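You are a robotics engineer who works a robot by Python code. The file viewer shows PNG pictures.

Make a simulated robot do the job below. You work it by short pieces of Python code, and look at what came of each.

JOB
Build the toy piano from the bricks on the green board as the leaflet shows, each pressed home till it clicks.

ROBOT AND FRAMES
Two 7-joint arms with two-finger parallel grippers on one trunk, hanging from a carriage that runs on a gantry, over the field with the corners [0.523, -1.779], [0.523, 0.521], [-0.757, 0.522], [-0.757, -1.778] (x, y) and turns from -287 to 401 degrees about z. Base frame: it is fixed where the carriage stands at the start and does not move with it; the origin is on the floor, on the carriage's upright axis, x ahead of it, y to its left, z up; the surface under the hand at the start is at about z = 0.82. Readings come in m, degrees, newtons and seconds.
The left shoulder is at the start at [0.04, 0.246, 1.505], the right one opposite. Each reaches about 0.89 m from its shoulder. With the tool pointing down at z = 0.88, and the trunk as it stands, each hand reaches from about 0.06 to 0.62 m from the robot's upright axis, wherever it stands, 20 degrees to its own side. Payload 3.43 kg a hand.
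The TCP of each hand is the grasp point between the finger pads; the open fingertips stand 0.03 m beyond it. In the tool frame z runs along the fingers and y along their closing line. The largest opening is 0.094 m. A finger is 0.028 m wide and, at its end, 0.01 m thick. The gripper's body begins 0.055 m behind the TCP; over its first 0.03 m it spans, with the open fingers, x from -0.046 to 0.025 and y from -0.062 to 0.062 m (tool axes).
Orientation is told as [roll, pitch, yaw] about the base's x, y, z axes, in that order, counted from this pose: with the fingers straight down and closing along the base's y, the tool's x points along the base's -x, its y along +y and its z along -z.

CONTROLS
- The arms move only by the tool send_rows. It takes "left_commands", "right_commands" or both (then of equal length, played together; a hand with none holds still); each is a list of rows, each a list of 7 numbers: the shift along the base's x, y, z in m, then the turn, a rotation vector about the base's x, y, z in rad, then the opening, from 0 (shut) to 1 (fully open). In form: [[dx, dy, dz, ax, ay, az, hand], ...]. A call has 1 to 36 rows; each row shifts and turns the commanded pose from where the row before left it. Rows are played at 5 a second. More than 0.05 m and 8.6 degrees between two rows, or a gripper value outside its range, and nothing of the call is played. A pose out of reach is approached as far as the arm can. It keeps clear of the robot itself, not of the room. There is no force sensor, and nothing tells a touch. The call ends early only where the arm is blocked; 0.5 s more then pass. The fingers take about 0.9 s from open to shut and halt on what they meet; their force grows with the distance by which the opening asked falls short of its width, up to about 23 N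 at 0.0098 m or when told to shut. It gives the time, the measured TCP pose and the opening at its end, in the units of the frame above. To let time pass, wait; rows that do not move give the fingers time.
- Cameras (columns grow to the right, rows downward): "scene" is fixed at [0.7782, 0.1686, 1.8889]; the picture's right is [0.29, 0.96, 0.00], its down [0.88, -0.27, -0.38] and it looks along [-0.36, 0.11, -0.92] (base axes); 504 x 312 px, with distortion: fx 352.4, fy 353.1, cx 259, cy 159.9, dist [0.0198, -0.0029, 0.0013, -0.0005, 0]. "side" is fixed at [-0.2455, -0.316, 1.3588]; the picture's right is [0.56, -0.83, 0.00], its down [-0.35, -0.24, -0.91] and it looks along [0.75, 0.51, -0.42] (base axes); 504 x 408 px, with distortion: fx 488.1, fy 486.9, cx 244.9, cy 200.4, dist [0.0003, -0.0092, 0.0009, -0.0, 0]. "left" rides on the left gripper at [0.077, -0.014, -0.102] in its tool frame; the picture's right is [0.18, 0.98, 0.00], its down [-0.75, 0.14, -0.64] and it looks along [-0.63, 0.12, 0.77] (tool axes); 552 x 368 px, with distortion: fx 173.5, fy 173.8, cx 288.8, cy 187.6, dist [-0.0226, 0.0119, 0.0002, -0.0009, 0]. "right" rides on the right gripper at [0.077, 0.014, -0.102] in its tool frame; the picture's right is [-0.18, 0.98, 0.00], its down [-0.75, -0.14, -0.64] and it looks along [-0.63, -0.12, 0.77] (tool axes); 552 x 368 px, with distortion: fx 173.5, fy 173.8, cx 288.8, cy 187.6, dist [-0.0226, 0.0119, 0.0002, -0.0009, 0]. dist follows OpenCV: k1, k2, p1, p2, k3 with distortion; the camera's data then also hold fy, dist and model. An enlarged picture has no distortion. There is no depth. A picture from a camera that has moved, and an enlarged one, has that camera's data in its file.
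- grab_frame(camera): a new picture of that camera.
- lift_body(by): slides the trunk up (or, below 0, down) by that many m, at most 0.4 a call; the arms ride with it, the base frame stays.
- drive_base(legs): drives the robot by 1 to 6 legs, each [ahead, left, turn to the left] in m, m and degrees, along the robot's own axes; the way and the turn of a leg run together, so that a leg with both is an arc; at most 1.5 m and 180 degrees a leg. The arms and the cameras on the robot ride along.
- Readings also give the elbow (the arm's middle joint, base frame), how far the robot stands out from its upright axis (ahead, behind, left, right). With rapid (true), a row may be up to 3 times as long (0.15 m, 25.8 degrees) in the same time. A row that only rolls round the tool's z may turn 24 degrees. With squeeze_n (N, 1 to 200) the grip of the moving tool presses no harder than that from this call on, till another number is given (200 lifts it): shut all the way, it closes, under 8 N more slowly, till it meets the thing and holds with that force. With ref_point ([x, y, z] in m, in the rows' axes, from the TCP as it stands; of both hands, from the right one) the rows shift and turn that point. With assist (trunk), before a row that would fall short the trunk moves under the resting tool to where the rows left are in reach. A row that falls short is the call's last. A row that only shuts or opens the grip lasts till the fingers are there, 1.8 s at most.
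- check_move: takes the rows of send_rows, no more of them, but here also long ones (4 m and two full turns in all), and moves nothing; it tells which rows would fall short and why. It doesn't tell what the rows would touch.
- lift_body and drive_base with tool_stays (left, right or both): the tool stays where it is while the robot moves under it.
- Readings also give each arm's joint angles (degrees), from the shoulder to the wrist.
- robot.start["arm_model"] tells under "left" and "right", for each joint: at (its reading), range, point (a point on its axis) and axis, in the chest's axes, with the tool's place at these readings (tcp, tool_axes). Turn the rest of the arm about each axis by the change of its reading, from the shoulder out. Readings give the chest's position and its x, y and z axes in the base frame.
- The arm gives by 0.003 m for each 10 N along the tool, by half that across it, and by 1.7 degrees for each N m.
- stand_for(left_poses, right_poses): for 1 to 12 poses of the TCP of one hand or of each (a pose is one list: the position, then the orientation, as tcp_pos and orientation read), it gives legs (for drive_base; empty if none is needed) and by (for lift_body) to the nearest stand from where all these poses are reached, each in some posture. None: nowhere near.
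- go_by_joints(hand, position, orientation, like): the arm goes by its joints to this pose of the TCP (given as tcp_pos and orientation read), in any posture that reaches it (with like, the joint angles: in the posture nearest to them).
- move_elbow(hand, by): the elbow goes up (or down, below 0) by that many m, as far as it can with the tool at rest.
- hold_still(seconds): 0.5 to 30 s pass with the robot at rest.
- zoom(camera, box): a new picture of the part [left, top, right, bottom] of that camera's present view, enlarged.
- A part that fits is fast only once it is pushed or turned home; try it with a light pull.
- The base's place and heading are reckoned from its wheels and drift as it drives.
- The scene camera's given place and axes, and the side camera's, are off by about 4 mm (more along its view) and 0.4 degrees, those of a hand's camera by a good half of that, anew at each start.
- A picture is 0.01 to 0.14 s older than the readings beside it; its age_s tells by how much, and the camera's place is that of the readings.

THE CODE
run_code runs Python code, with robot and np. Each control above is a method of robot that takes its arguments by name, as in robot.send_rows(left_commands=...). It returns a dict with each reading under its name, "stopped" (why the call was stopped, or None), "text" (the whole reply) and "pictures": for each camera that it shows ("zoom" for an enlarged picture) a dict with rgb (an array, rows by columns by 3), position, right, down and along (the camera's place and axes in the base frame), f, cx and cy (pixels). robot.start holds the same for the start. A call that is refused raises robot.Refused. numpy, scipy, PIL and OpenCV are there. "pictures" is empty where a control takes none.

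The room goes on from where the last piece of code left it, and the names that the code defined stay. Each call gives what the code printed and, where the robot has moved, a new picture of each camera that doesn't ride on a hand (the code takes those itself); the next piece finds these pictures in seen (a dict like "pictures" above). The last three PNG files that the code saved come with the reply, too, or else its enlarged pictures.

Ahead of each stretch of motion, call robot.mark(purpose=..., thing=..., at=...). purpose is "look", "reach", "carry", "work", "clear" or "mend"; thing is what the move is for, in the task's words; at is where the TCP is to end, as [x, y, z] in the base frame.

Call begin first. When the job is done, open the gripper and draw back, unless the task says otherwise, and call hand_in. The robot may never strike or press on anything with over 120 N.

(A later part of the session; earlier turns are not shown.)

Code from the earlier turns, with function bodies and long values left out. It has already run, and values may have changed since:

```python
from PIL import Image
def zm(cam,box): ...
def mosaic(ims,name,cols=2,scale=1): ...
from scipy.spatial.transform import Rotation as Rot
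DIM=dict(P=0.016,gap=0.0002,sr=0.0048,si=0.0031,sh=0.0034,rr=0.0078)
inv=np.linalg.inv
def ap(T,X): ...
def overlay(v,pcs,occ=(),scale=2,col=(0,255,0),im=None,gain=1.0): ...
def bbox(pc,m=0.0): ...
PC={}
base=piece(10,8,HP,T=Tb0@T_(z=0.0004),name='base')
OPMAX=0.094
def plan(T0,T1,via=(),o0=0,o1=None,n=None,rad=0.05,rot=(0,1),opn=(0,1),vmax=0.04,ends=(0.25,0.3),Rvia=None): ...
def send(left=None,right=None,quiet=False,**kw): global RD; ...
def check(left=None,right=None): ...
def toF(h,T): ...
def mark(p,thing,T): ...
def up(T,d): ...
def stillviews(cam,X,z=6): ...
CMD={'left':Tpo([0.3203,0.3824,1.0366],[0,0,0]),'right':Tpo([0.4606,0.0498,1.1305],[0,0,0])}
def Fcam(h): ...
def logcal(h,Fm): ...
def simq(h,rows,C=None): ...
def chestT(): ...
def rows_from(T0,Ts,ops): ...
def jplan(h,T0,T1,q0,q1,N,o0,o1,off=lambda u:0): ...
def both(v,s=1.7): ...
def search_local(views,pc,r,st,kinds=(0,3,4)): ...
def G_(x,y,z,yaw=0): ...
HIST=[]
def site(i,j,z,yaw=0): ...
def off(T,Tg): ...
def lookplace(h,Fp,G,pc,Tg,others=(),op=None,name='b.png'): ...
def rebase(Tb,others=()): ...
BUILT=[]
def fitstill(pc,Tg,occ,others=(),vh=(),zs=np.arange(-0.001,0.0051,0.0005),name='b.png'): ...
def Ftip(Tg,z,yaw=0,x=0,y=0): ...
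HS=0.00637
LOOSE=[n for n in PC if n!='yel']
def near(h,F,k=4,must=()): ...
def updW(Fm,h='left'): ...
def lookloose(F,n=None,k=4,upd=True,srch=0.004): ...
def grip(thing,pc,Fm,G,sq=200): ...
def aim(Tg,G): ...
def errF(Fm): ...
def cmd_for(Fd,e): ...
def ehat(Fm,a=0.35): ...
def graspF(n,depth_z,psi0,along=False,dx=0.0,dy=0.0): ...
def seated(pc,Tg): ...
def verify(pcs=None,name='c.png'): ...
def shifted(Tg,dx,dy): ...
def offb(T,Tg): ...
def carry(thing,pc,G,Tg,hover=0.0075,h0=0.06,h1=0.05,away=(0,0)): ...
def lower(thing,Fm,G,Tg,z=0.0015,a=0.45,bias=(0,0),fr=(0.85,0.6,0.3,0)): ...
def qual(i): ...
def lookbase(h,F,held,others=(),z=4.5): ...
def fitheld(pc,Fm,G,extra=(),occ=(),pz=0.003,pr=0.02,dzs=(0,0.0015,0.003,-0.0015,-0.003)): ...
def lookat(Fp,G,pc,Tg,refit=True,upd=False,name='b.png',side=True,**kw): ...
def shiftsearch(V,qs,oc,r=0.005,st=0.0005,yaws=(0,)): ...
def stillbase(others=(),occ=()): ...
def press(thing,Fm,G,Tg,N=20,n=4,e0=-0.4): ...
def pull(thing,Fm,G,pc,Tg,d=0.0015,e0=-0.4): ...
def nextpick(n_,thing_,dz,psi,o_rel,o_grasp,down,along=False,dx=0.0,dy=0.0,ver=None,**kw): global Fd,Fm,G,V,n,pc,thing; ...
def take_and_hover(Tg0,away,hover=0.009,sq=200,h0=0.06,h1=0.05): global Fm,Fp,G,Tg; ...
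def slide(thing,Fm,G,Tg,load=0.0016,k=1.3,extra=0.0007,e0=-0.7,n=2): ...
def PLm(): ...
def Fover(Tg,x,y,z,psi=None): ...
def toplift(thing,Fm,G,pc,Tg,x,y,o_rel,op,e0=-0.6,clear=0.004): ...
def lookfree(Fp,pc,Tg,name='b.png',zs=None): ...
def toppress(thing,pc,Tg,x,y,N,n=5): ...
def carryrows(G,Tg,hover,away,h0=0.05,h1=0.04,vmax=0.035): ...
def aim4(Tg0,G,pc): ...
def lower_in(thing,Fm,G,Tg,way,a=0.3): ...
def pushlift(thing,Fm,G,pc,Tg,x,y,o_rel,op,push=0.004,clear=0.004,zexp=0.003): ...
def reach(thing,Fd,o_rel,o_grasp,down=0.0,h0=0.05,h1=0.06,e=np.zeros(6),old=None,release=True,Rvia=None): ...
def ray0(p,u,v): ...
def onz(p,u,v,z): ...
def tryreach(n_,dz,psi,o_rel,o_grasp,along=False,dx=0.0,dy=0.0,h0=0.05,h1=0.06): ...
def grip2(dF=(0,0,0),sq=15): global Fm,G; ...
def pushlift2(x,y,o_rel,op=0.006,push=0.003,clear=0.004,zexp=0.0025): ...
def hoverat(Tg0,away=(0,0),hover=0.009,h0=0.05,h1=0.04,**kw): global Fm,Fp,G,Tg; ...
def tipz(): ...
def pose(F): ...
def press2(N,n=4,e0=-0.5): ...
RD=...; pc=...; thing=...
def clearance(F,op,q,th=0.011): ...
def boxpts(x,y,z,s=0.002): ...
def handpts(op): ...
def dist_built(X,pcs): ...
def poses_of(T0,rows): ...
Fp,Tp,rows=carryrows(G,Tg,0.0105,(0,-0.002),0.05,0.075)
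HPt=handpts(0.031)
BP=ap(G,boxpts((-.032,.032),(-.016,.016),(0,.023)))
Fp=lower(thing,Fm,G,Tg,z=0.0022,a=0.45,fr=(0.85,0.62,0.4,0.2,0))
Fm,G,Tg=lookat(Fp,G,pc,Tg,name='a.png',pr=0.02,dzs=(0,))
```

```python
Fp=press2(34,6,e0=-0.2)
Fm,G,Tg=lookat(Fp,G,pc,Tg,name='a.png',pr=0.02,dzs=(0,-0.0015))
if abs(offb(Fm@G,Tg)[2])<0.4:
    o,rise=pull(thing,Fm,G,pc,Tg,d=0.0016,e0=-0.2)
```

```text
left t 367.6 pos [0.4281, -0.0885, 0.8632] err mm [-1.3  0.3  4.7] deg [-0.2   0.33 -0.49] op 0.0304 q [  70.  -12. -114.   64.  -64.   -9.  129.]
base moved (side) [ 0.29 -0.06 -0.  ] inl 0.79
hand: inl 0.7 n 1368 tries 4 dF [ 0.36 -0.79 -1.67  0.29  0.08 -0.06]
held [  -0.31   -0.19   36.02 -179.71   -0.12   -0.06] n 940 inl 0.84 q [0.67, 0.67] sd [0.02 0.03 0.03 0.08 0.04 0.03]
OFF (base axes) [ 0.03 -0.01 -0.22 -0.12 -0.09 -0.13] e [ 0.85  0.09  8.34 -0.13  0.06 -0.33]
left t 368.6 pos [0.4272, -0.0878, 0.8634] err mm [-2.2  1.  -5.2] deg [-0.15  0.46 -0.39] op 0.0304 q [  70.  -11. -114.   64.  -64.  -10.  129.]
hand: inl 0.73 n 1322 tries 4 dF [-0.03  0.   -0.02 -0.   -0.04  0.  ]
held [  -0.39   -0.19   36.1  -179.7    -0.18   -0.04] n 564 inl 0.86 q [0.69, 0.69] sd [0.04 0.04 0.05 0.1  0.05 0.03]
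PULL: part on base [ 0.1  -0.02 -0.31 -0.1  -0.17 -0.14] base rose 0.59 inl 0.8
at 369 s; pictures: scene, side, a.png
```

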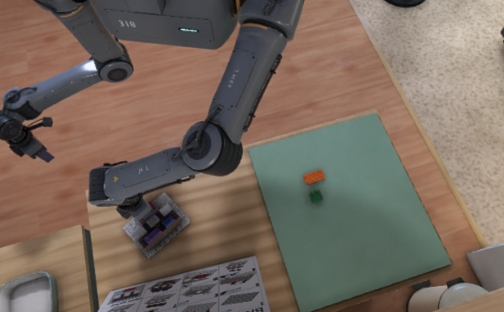

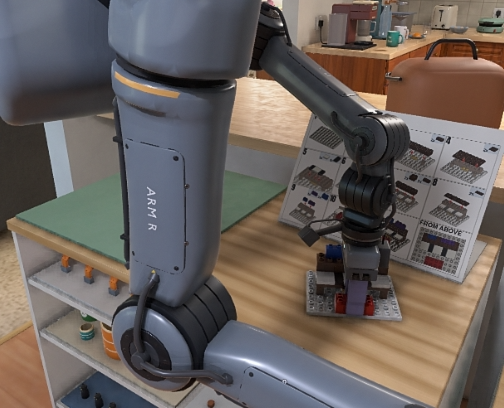

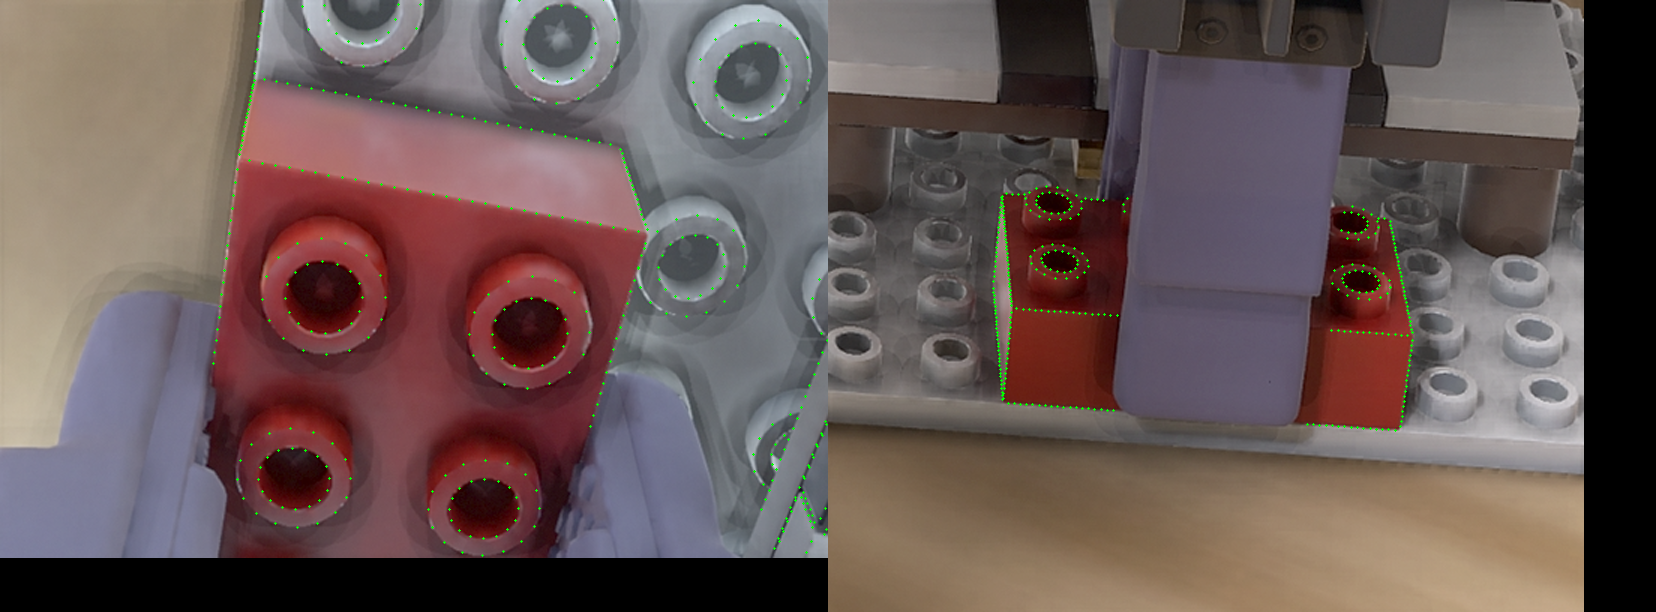

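```python
seated(pc,Tg)
T0=up(CMD['left'],-0.001); Te=T0.copy(); Te[:3,3]=[0.36,0.10,1.02]
pre=[[0,0,-0.001,0,0,0,0],[0,0,0,0,0,0,0.036/OPMAX]]
rows=plan(T0,Te,via=[[*T0[:2,3],T0[2,3]+0.095]],o0=0.036,o1=0.094,rad=0.03,opn=(0.4,0.9),ends=(0.35,0.3),vmax=0.03)
F_=Fm.copy(); D_=Fm@inv(toF('left',CMD['left']))
ops=np.repeat(rows[:,6]*OPMAX,3); cl=[float(dist_built(ap(D_@toF('left',T),handpts(o_)),BUILT)) for T,o_ in zip(poses_of(T0,rows),ops)]
t=check(left=np.r_[pre,rows]); print(len(rows),t,cl[:30])
if t.startswith('every') and min(cl)>1.2:
    mark('clear',thing,Te); send(left=pre,quiet=True,squeeze_n=200); send(left=rows); HIST.append(RD)
    verify(BUILT)
```

```text
15 every row is in reach [1.8, 1.8, 1.8, 1.8, 1.8, 1.8, 1.8, 2.6, 2.7, 5.3, 11.3, 17.6, 25.8, 34.0, 39.3, 43.1, 47.9, 53.4, 51.5, 53.1, 55.1, 53.5, 54.9, 56.8, 57.9, 62.5, 68.2, 73.5, 80.8, 88.5]
left t 372.9 pos [0.3585, 0.1021, 1.0163] err mm [-1.5  2.1 -3.7] deg [-0.51  0.05 -0.19] op 0.0941 q [  90.   12. -113.  130.  -72.  -14.  167.]
base [467.92 -65.59 823.45   0.     0.   -62.34] [-1.43 -0.94  0.12] 0.82
yel seat [ 0.05  1.73 -1.    0.05  0.32  0.29] n 188 inl 0.94
r1 seat [-0.27 -0.42 -0.17  0.2  -0.35 -0.  ] n 112 inl 0.91
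r2 seat [-0.11  0.55  0.28  0.62 -0.42 -0.  ] n 125 inl 0.9
b24a seat [ 0.11 -0.25 -2.19 -0.08  0.05 -0.1 ] n 104 inl 0.91
b24b seat [ 0.05 -0.33  5.24  0.18  0.53 -0.14] n 405 inl 0.74
p44a seat [ 0.2  -0.76 -1.12 -3.09 -0.17 -0.12] n 631 inl 0.84
p44b seat [ 0.13 -0.82 -1.11 -3.05 -0.11 -0.17] n 792 inl 0.78
blk1 seat [ 0.16 -0.18  0.21  0.49 -0.2  -0.66] n 541 inl 0.78
w2 seat [-0.22 -0.15  0.16 -0.34 -0.23 -0.26] n 796 inl 0.95
blk2 seat [-0.19  0.01  0.22 -0.47  0.44 -0.71] n 527 inl 0.66
w1 seat [-0.1  -0.42  0.08 -0.34 -0.34 -0.76] n 554 inl 0.87
w3 seat [-0.   -0.02  0.08  0.19 -0.33 -0.02] n 746 inl 0.91
b22a seat [ 0.99 -0.23  1.36 -0.37  0.01  0.45] n 185 inl 0.92
b24c seat [-0.17 -0.35 -0.21  0.01  0.09  0.08] n 254 inl 0.92
b22b seat [ 0.13  0.36 -0.35  0.1  -0.03  0.  ] n 488 inl 0.79
p24a seat [ 0.06  0.1   0.09  0.4  -0.09  0.21] n 1999 inl 0.86
p24b seat [ 0.06 -0.17  0.14 -0.35  0.03 -0.01] n 1944 inl 0.89
blue seat [ 0.08 -0.15  0.19 -0.08 -0.23 -0.01] n 848 inl 0.93
pur seat [0.03 0.31 0.15 0.31 0.07 0.1 ] n 1208 inl 0.9
red seat [ 0.03  0.07 -0.04  0.24 -0.12  0.02] n 2760 inl 0.94
at 373 s; pictures: scene, side, c.png
```

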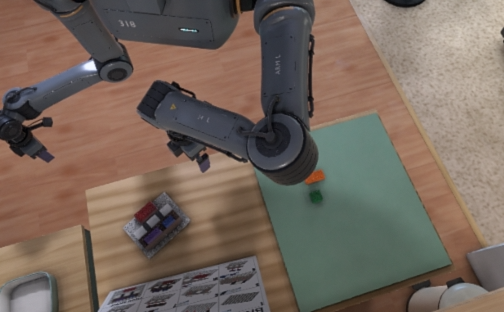

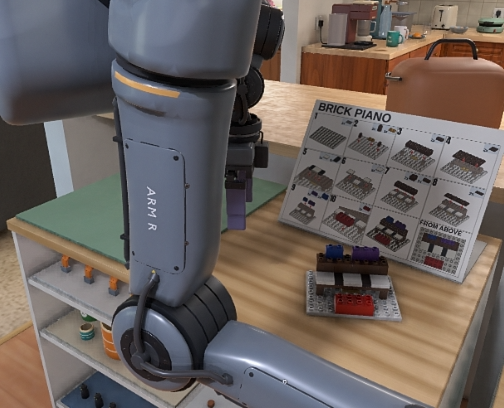

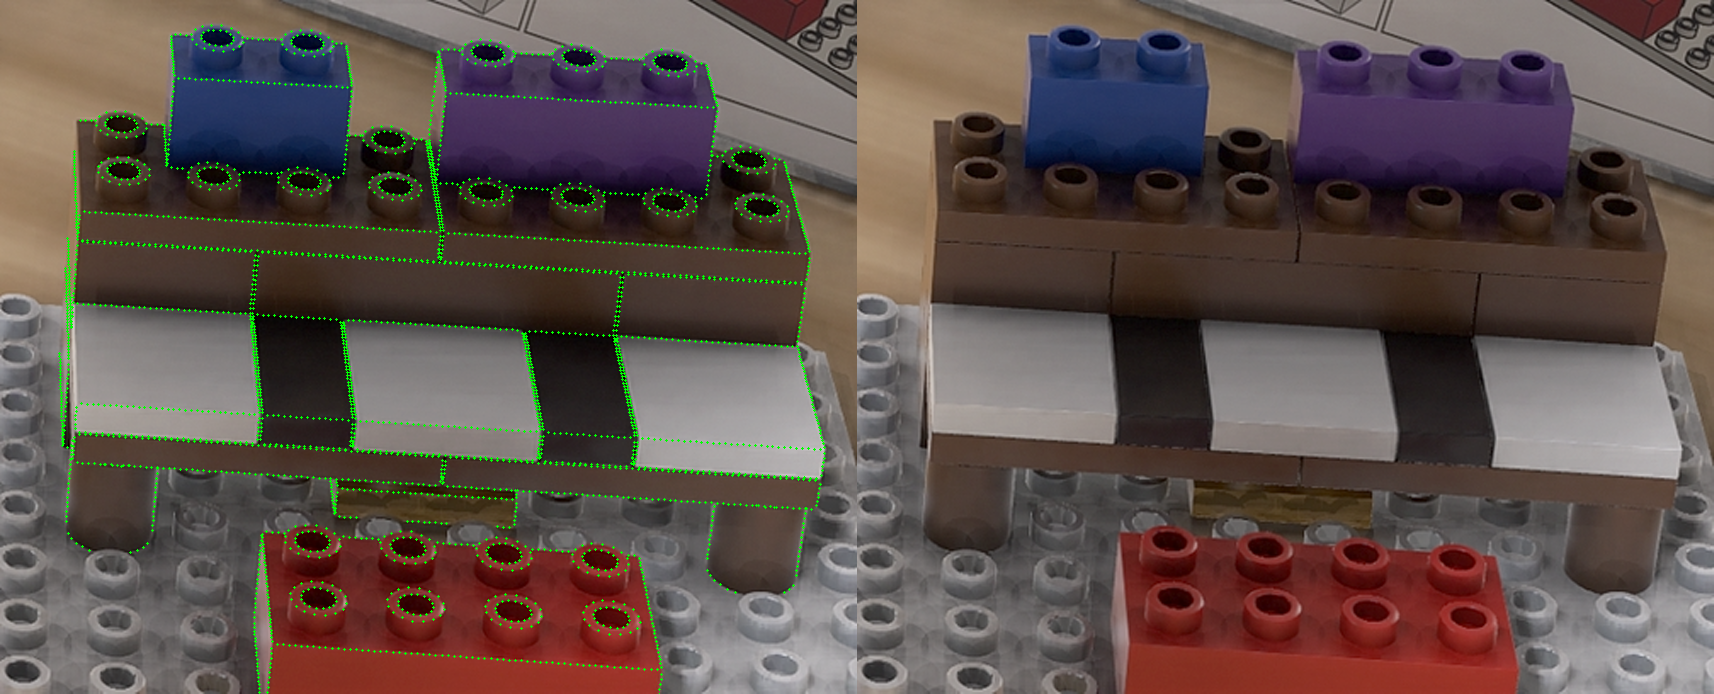

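```python
X=np.concatenate([bbox(p) for p in [base]+BUILT]); ims=[]
def gam(z,g=1.4): return (255*(z/255.)**(1/g)).astype(np.uint8)
for cam in ('left','right','scene','side'):
    p=robot.grab_frame(camera=cam)['pictures'][cam]; d=X-np.array(p['position']); zc=d@np.array(p['along'])
    u=p['cx']+p['f']*(d@np.array(p['right']))/zc; v=p['cy']+p['f']*(d@np.array(p['down']))/zc; H,W=p['rgb'].shape[:2]
    print(cam,zc.min().round(2),u.min().round(),u.max().round(),v.min().round(),v.max().round())
    if zc.min()>0 and u.min()>-10 and u.max()<W+10 and v.min()>-10 and v.max()<H+10:
        ims.append(gam(zm(cam,[max(0,u.min()-4),max(0,v.min()-4),min(W,u.max()+4),min(H,v.max()+4)])['rgb']))
mosaic(ims,'a.png',2,1.7)
V=stillviews('scene',np.r_[bbox(PC['org']),bbox(PC['grn'])],5)
Image.fromarray(overlay(V[0],[PC['org'],PC['grn']],scale=1.5,gain=1.3)).save('b.png')
print(LOOSE,len(BUILT),RD['left_opening'],RD['right_opening'])
```

```text
left 0.32 251.0 318.0 164.0 240.0
right -0.09 -108690.0 56191.0 -11452.0 14933.0
scene 0.97 121.0 189.0 191.0 258.0
side 0.82 305.0 401.0 243.0 322.0
['org', 'grn'] 20 0.0941 0.0294
at 373 s; pictures: a.png, b.png
```

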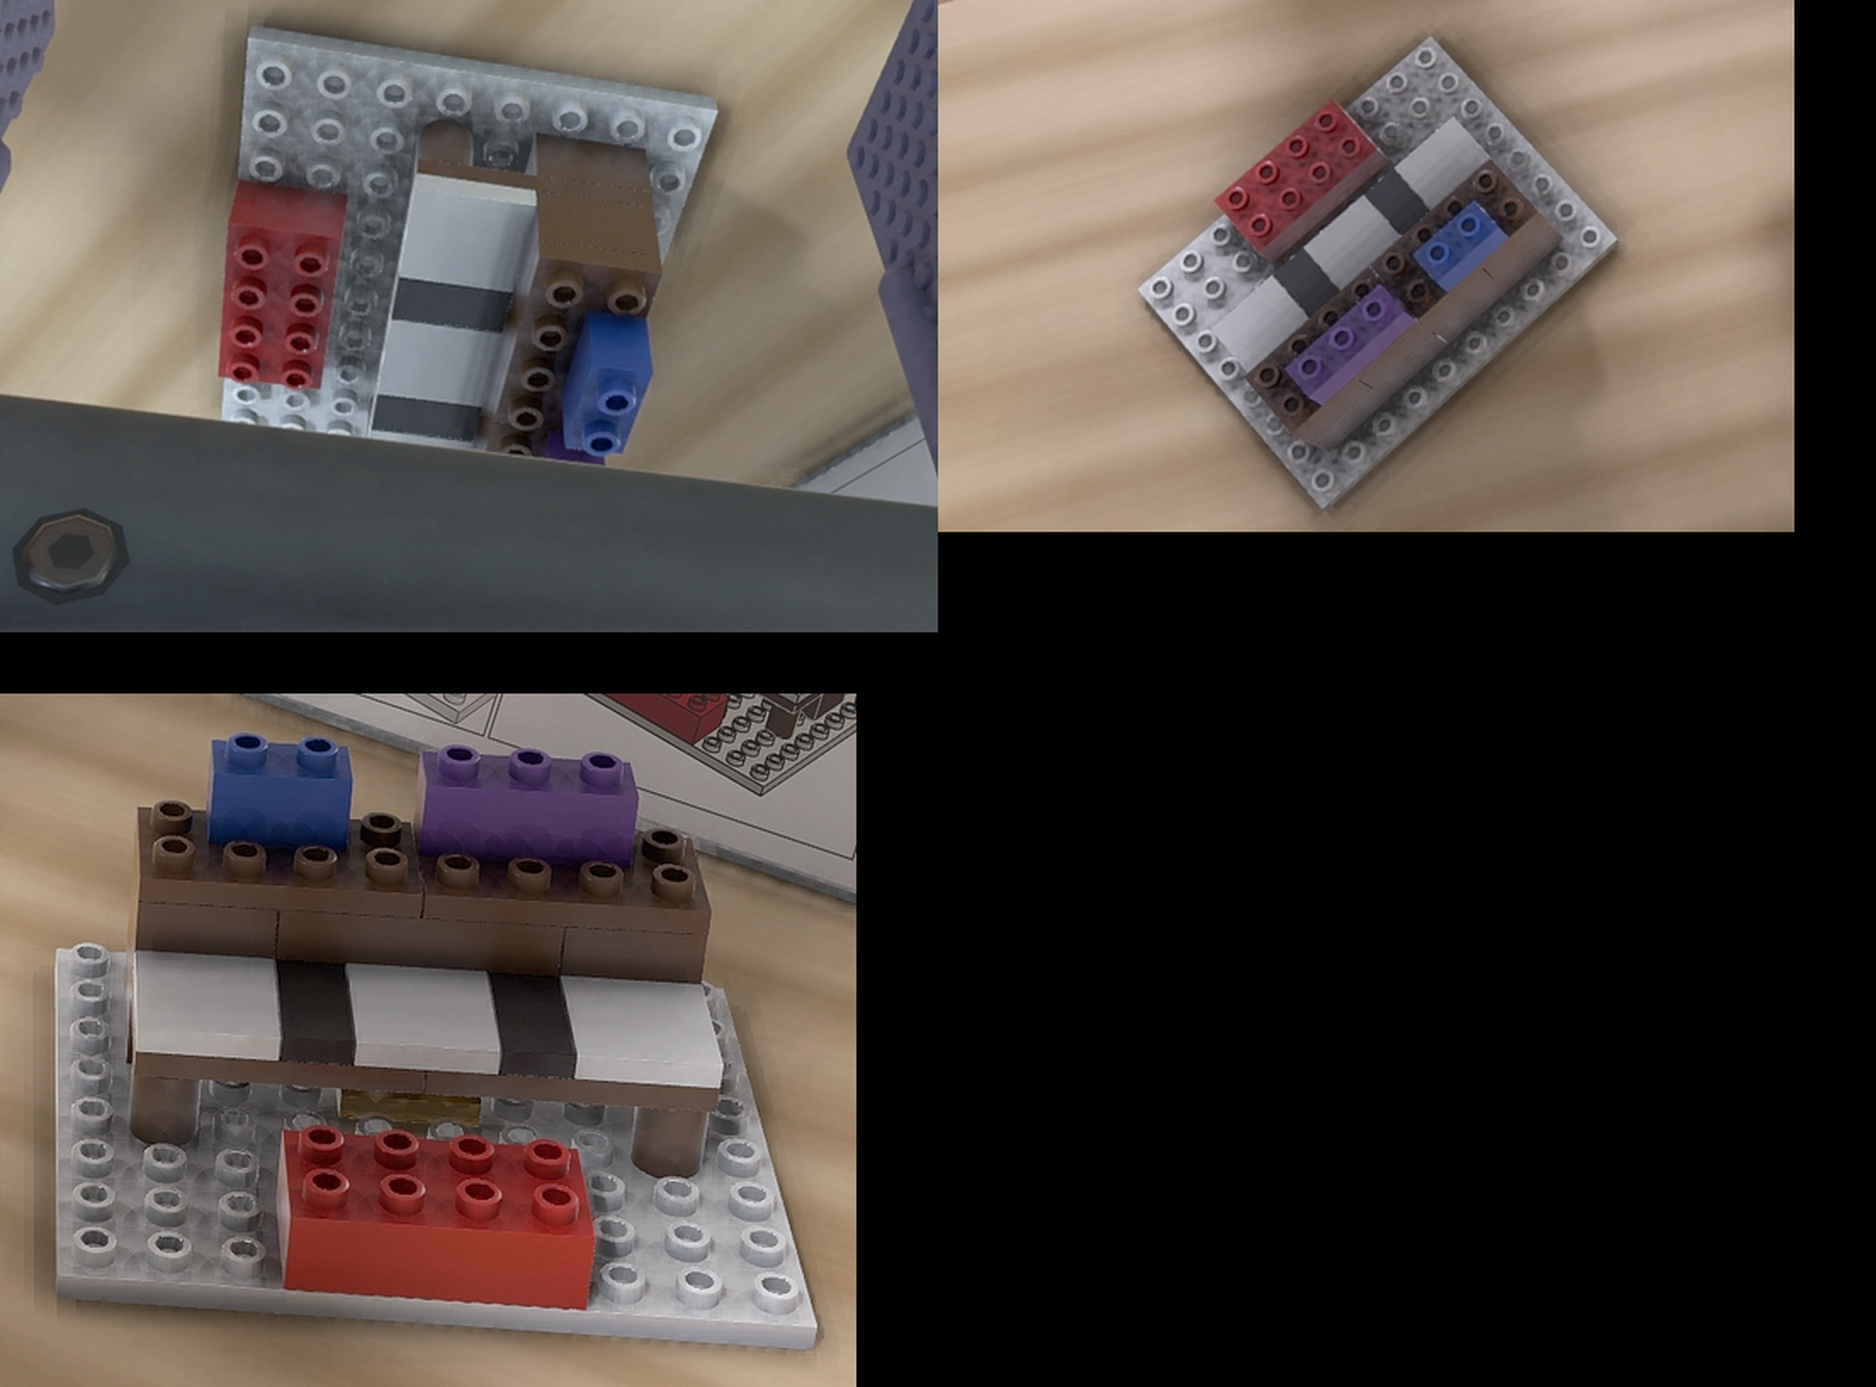

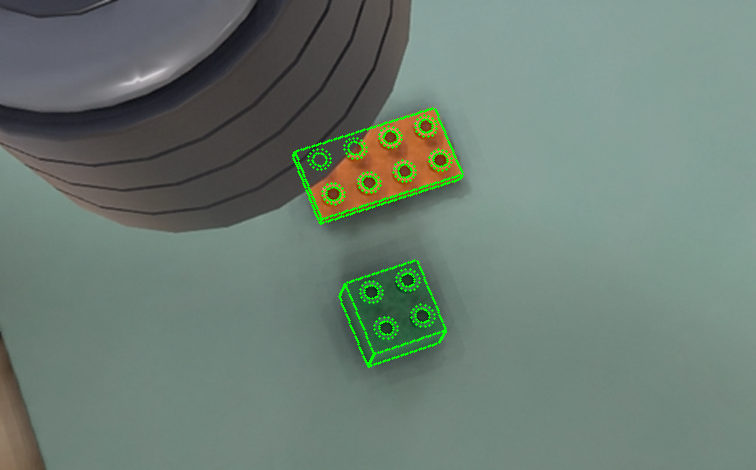

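Request:
hand_in()

```text
Handed in.
```

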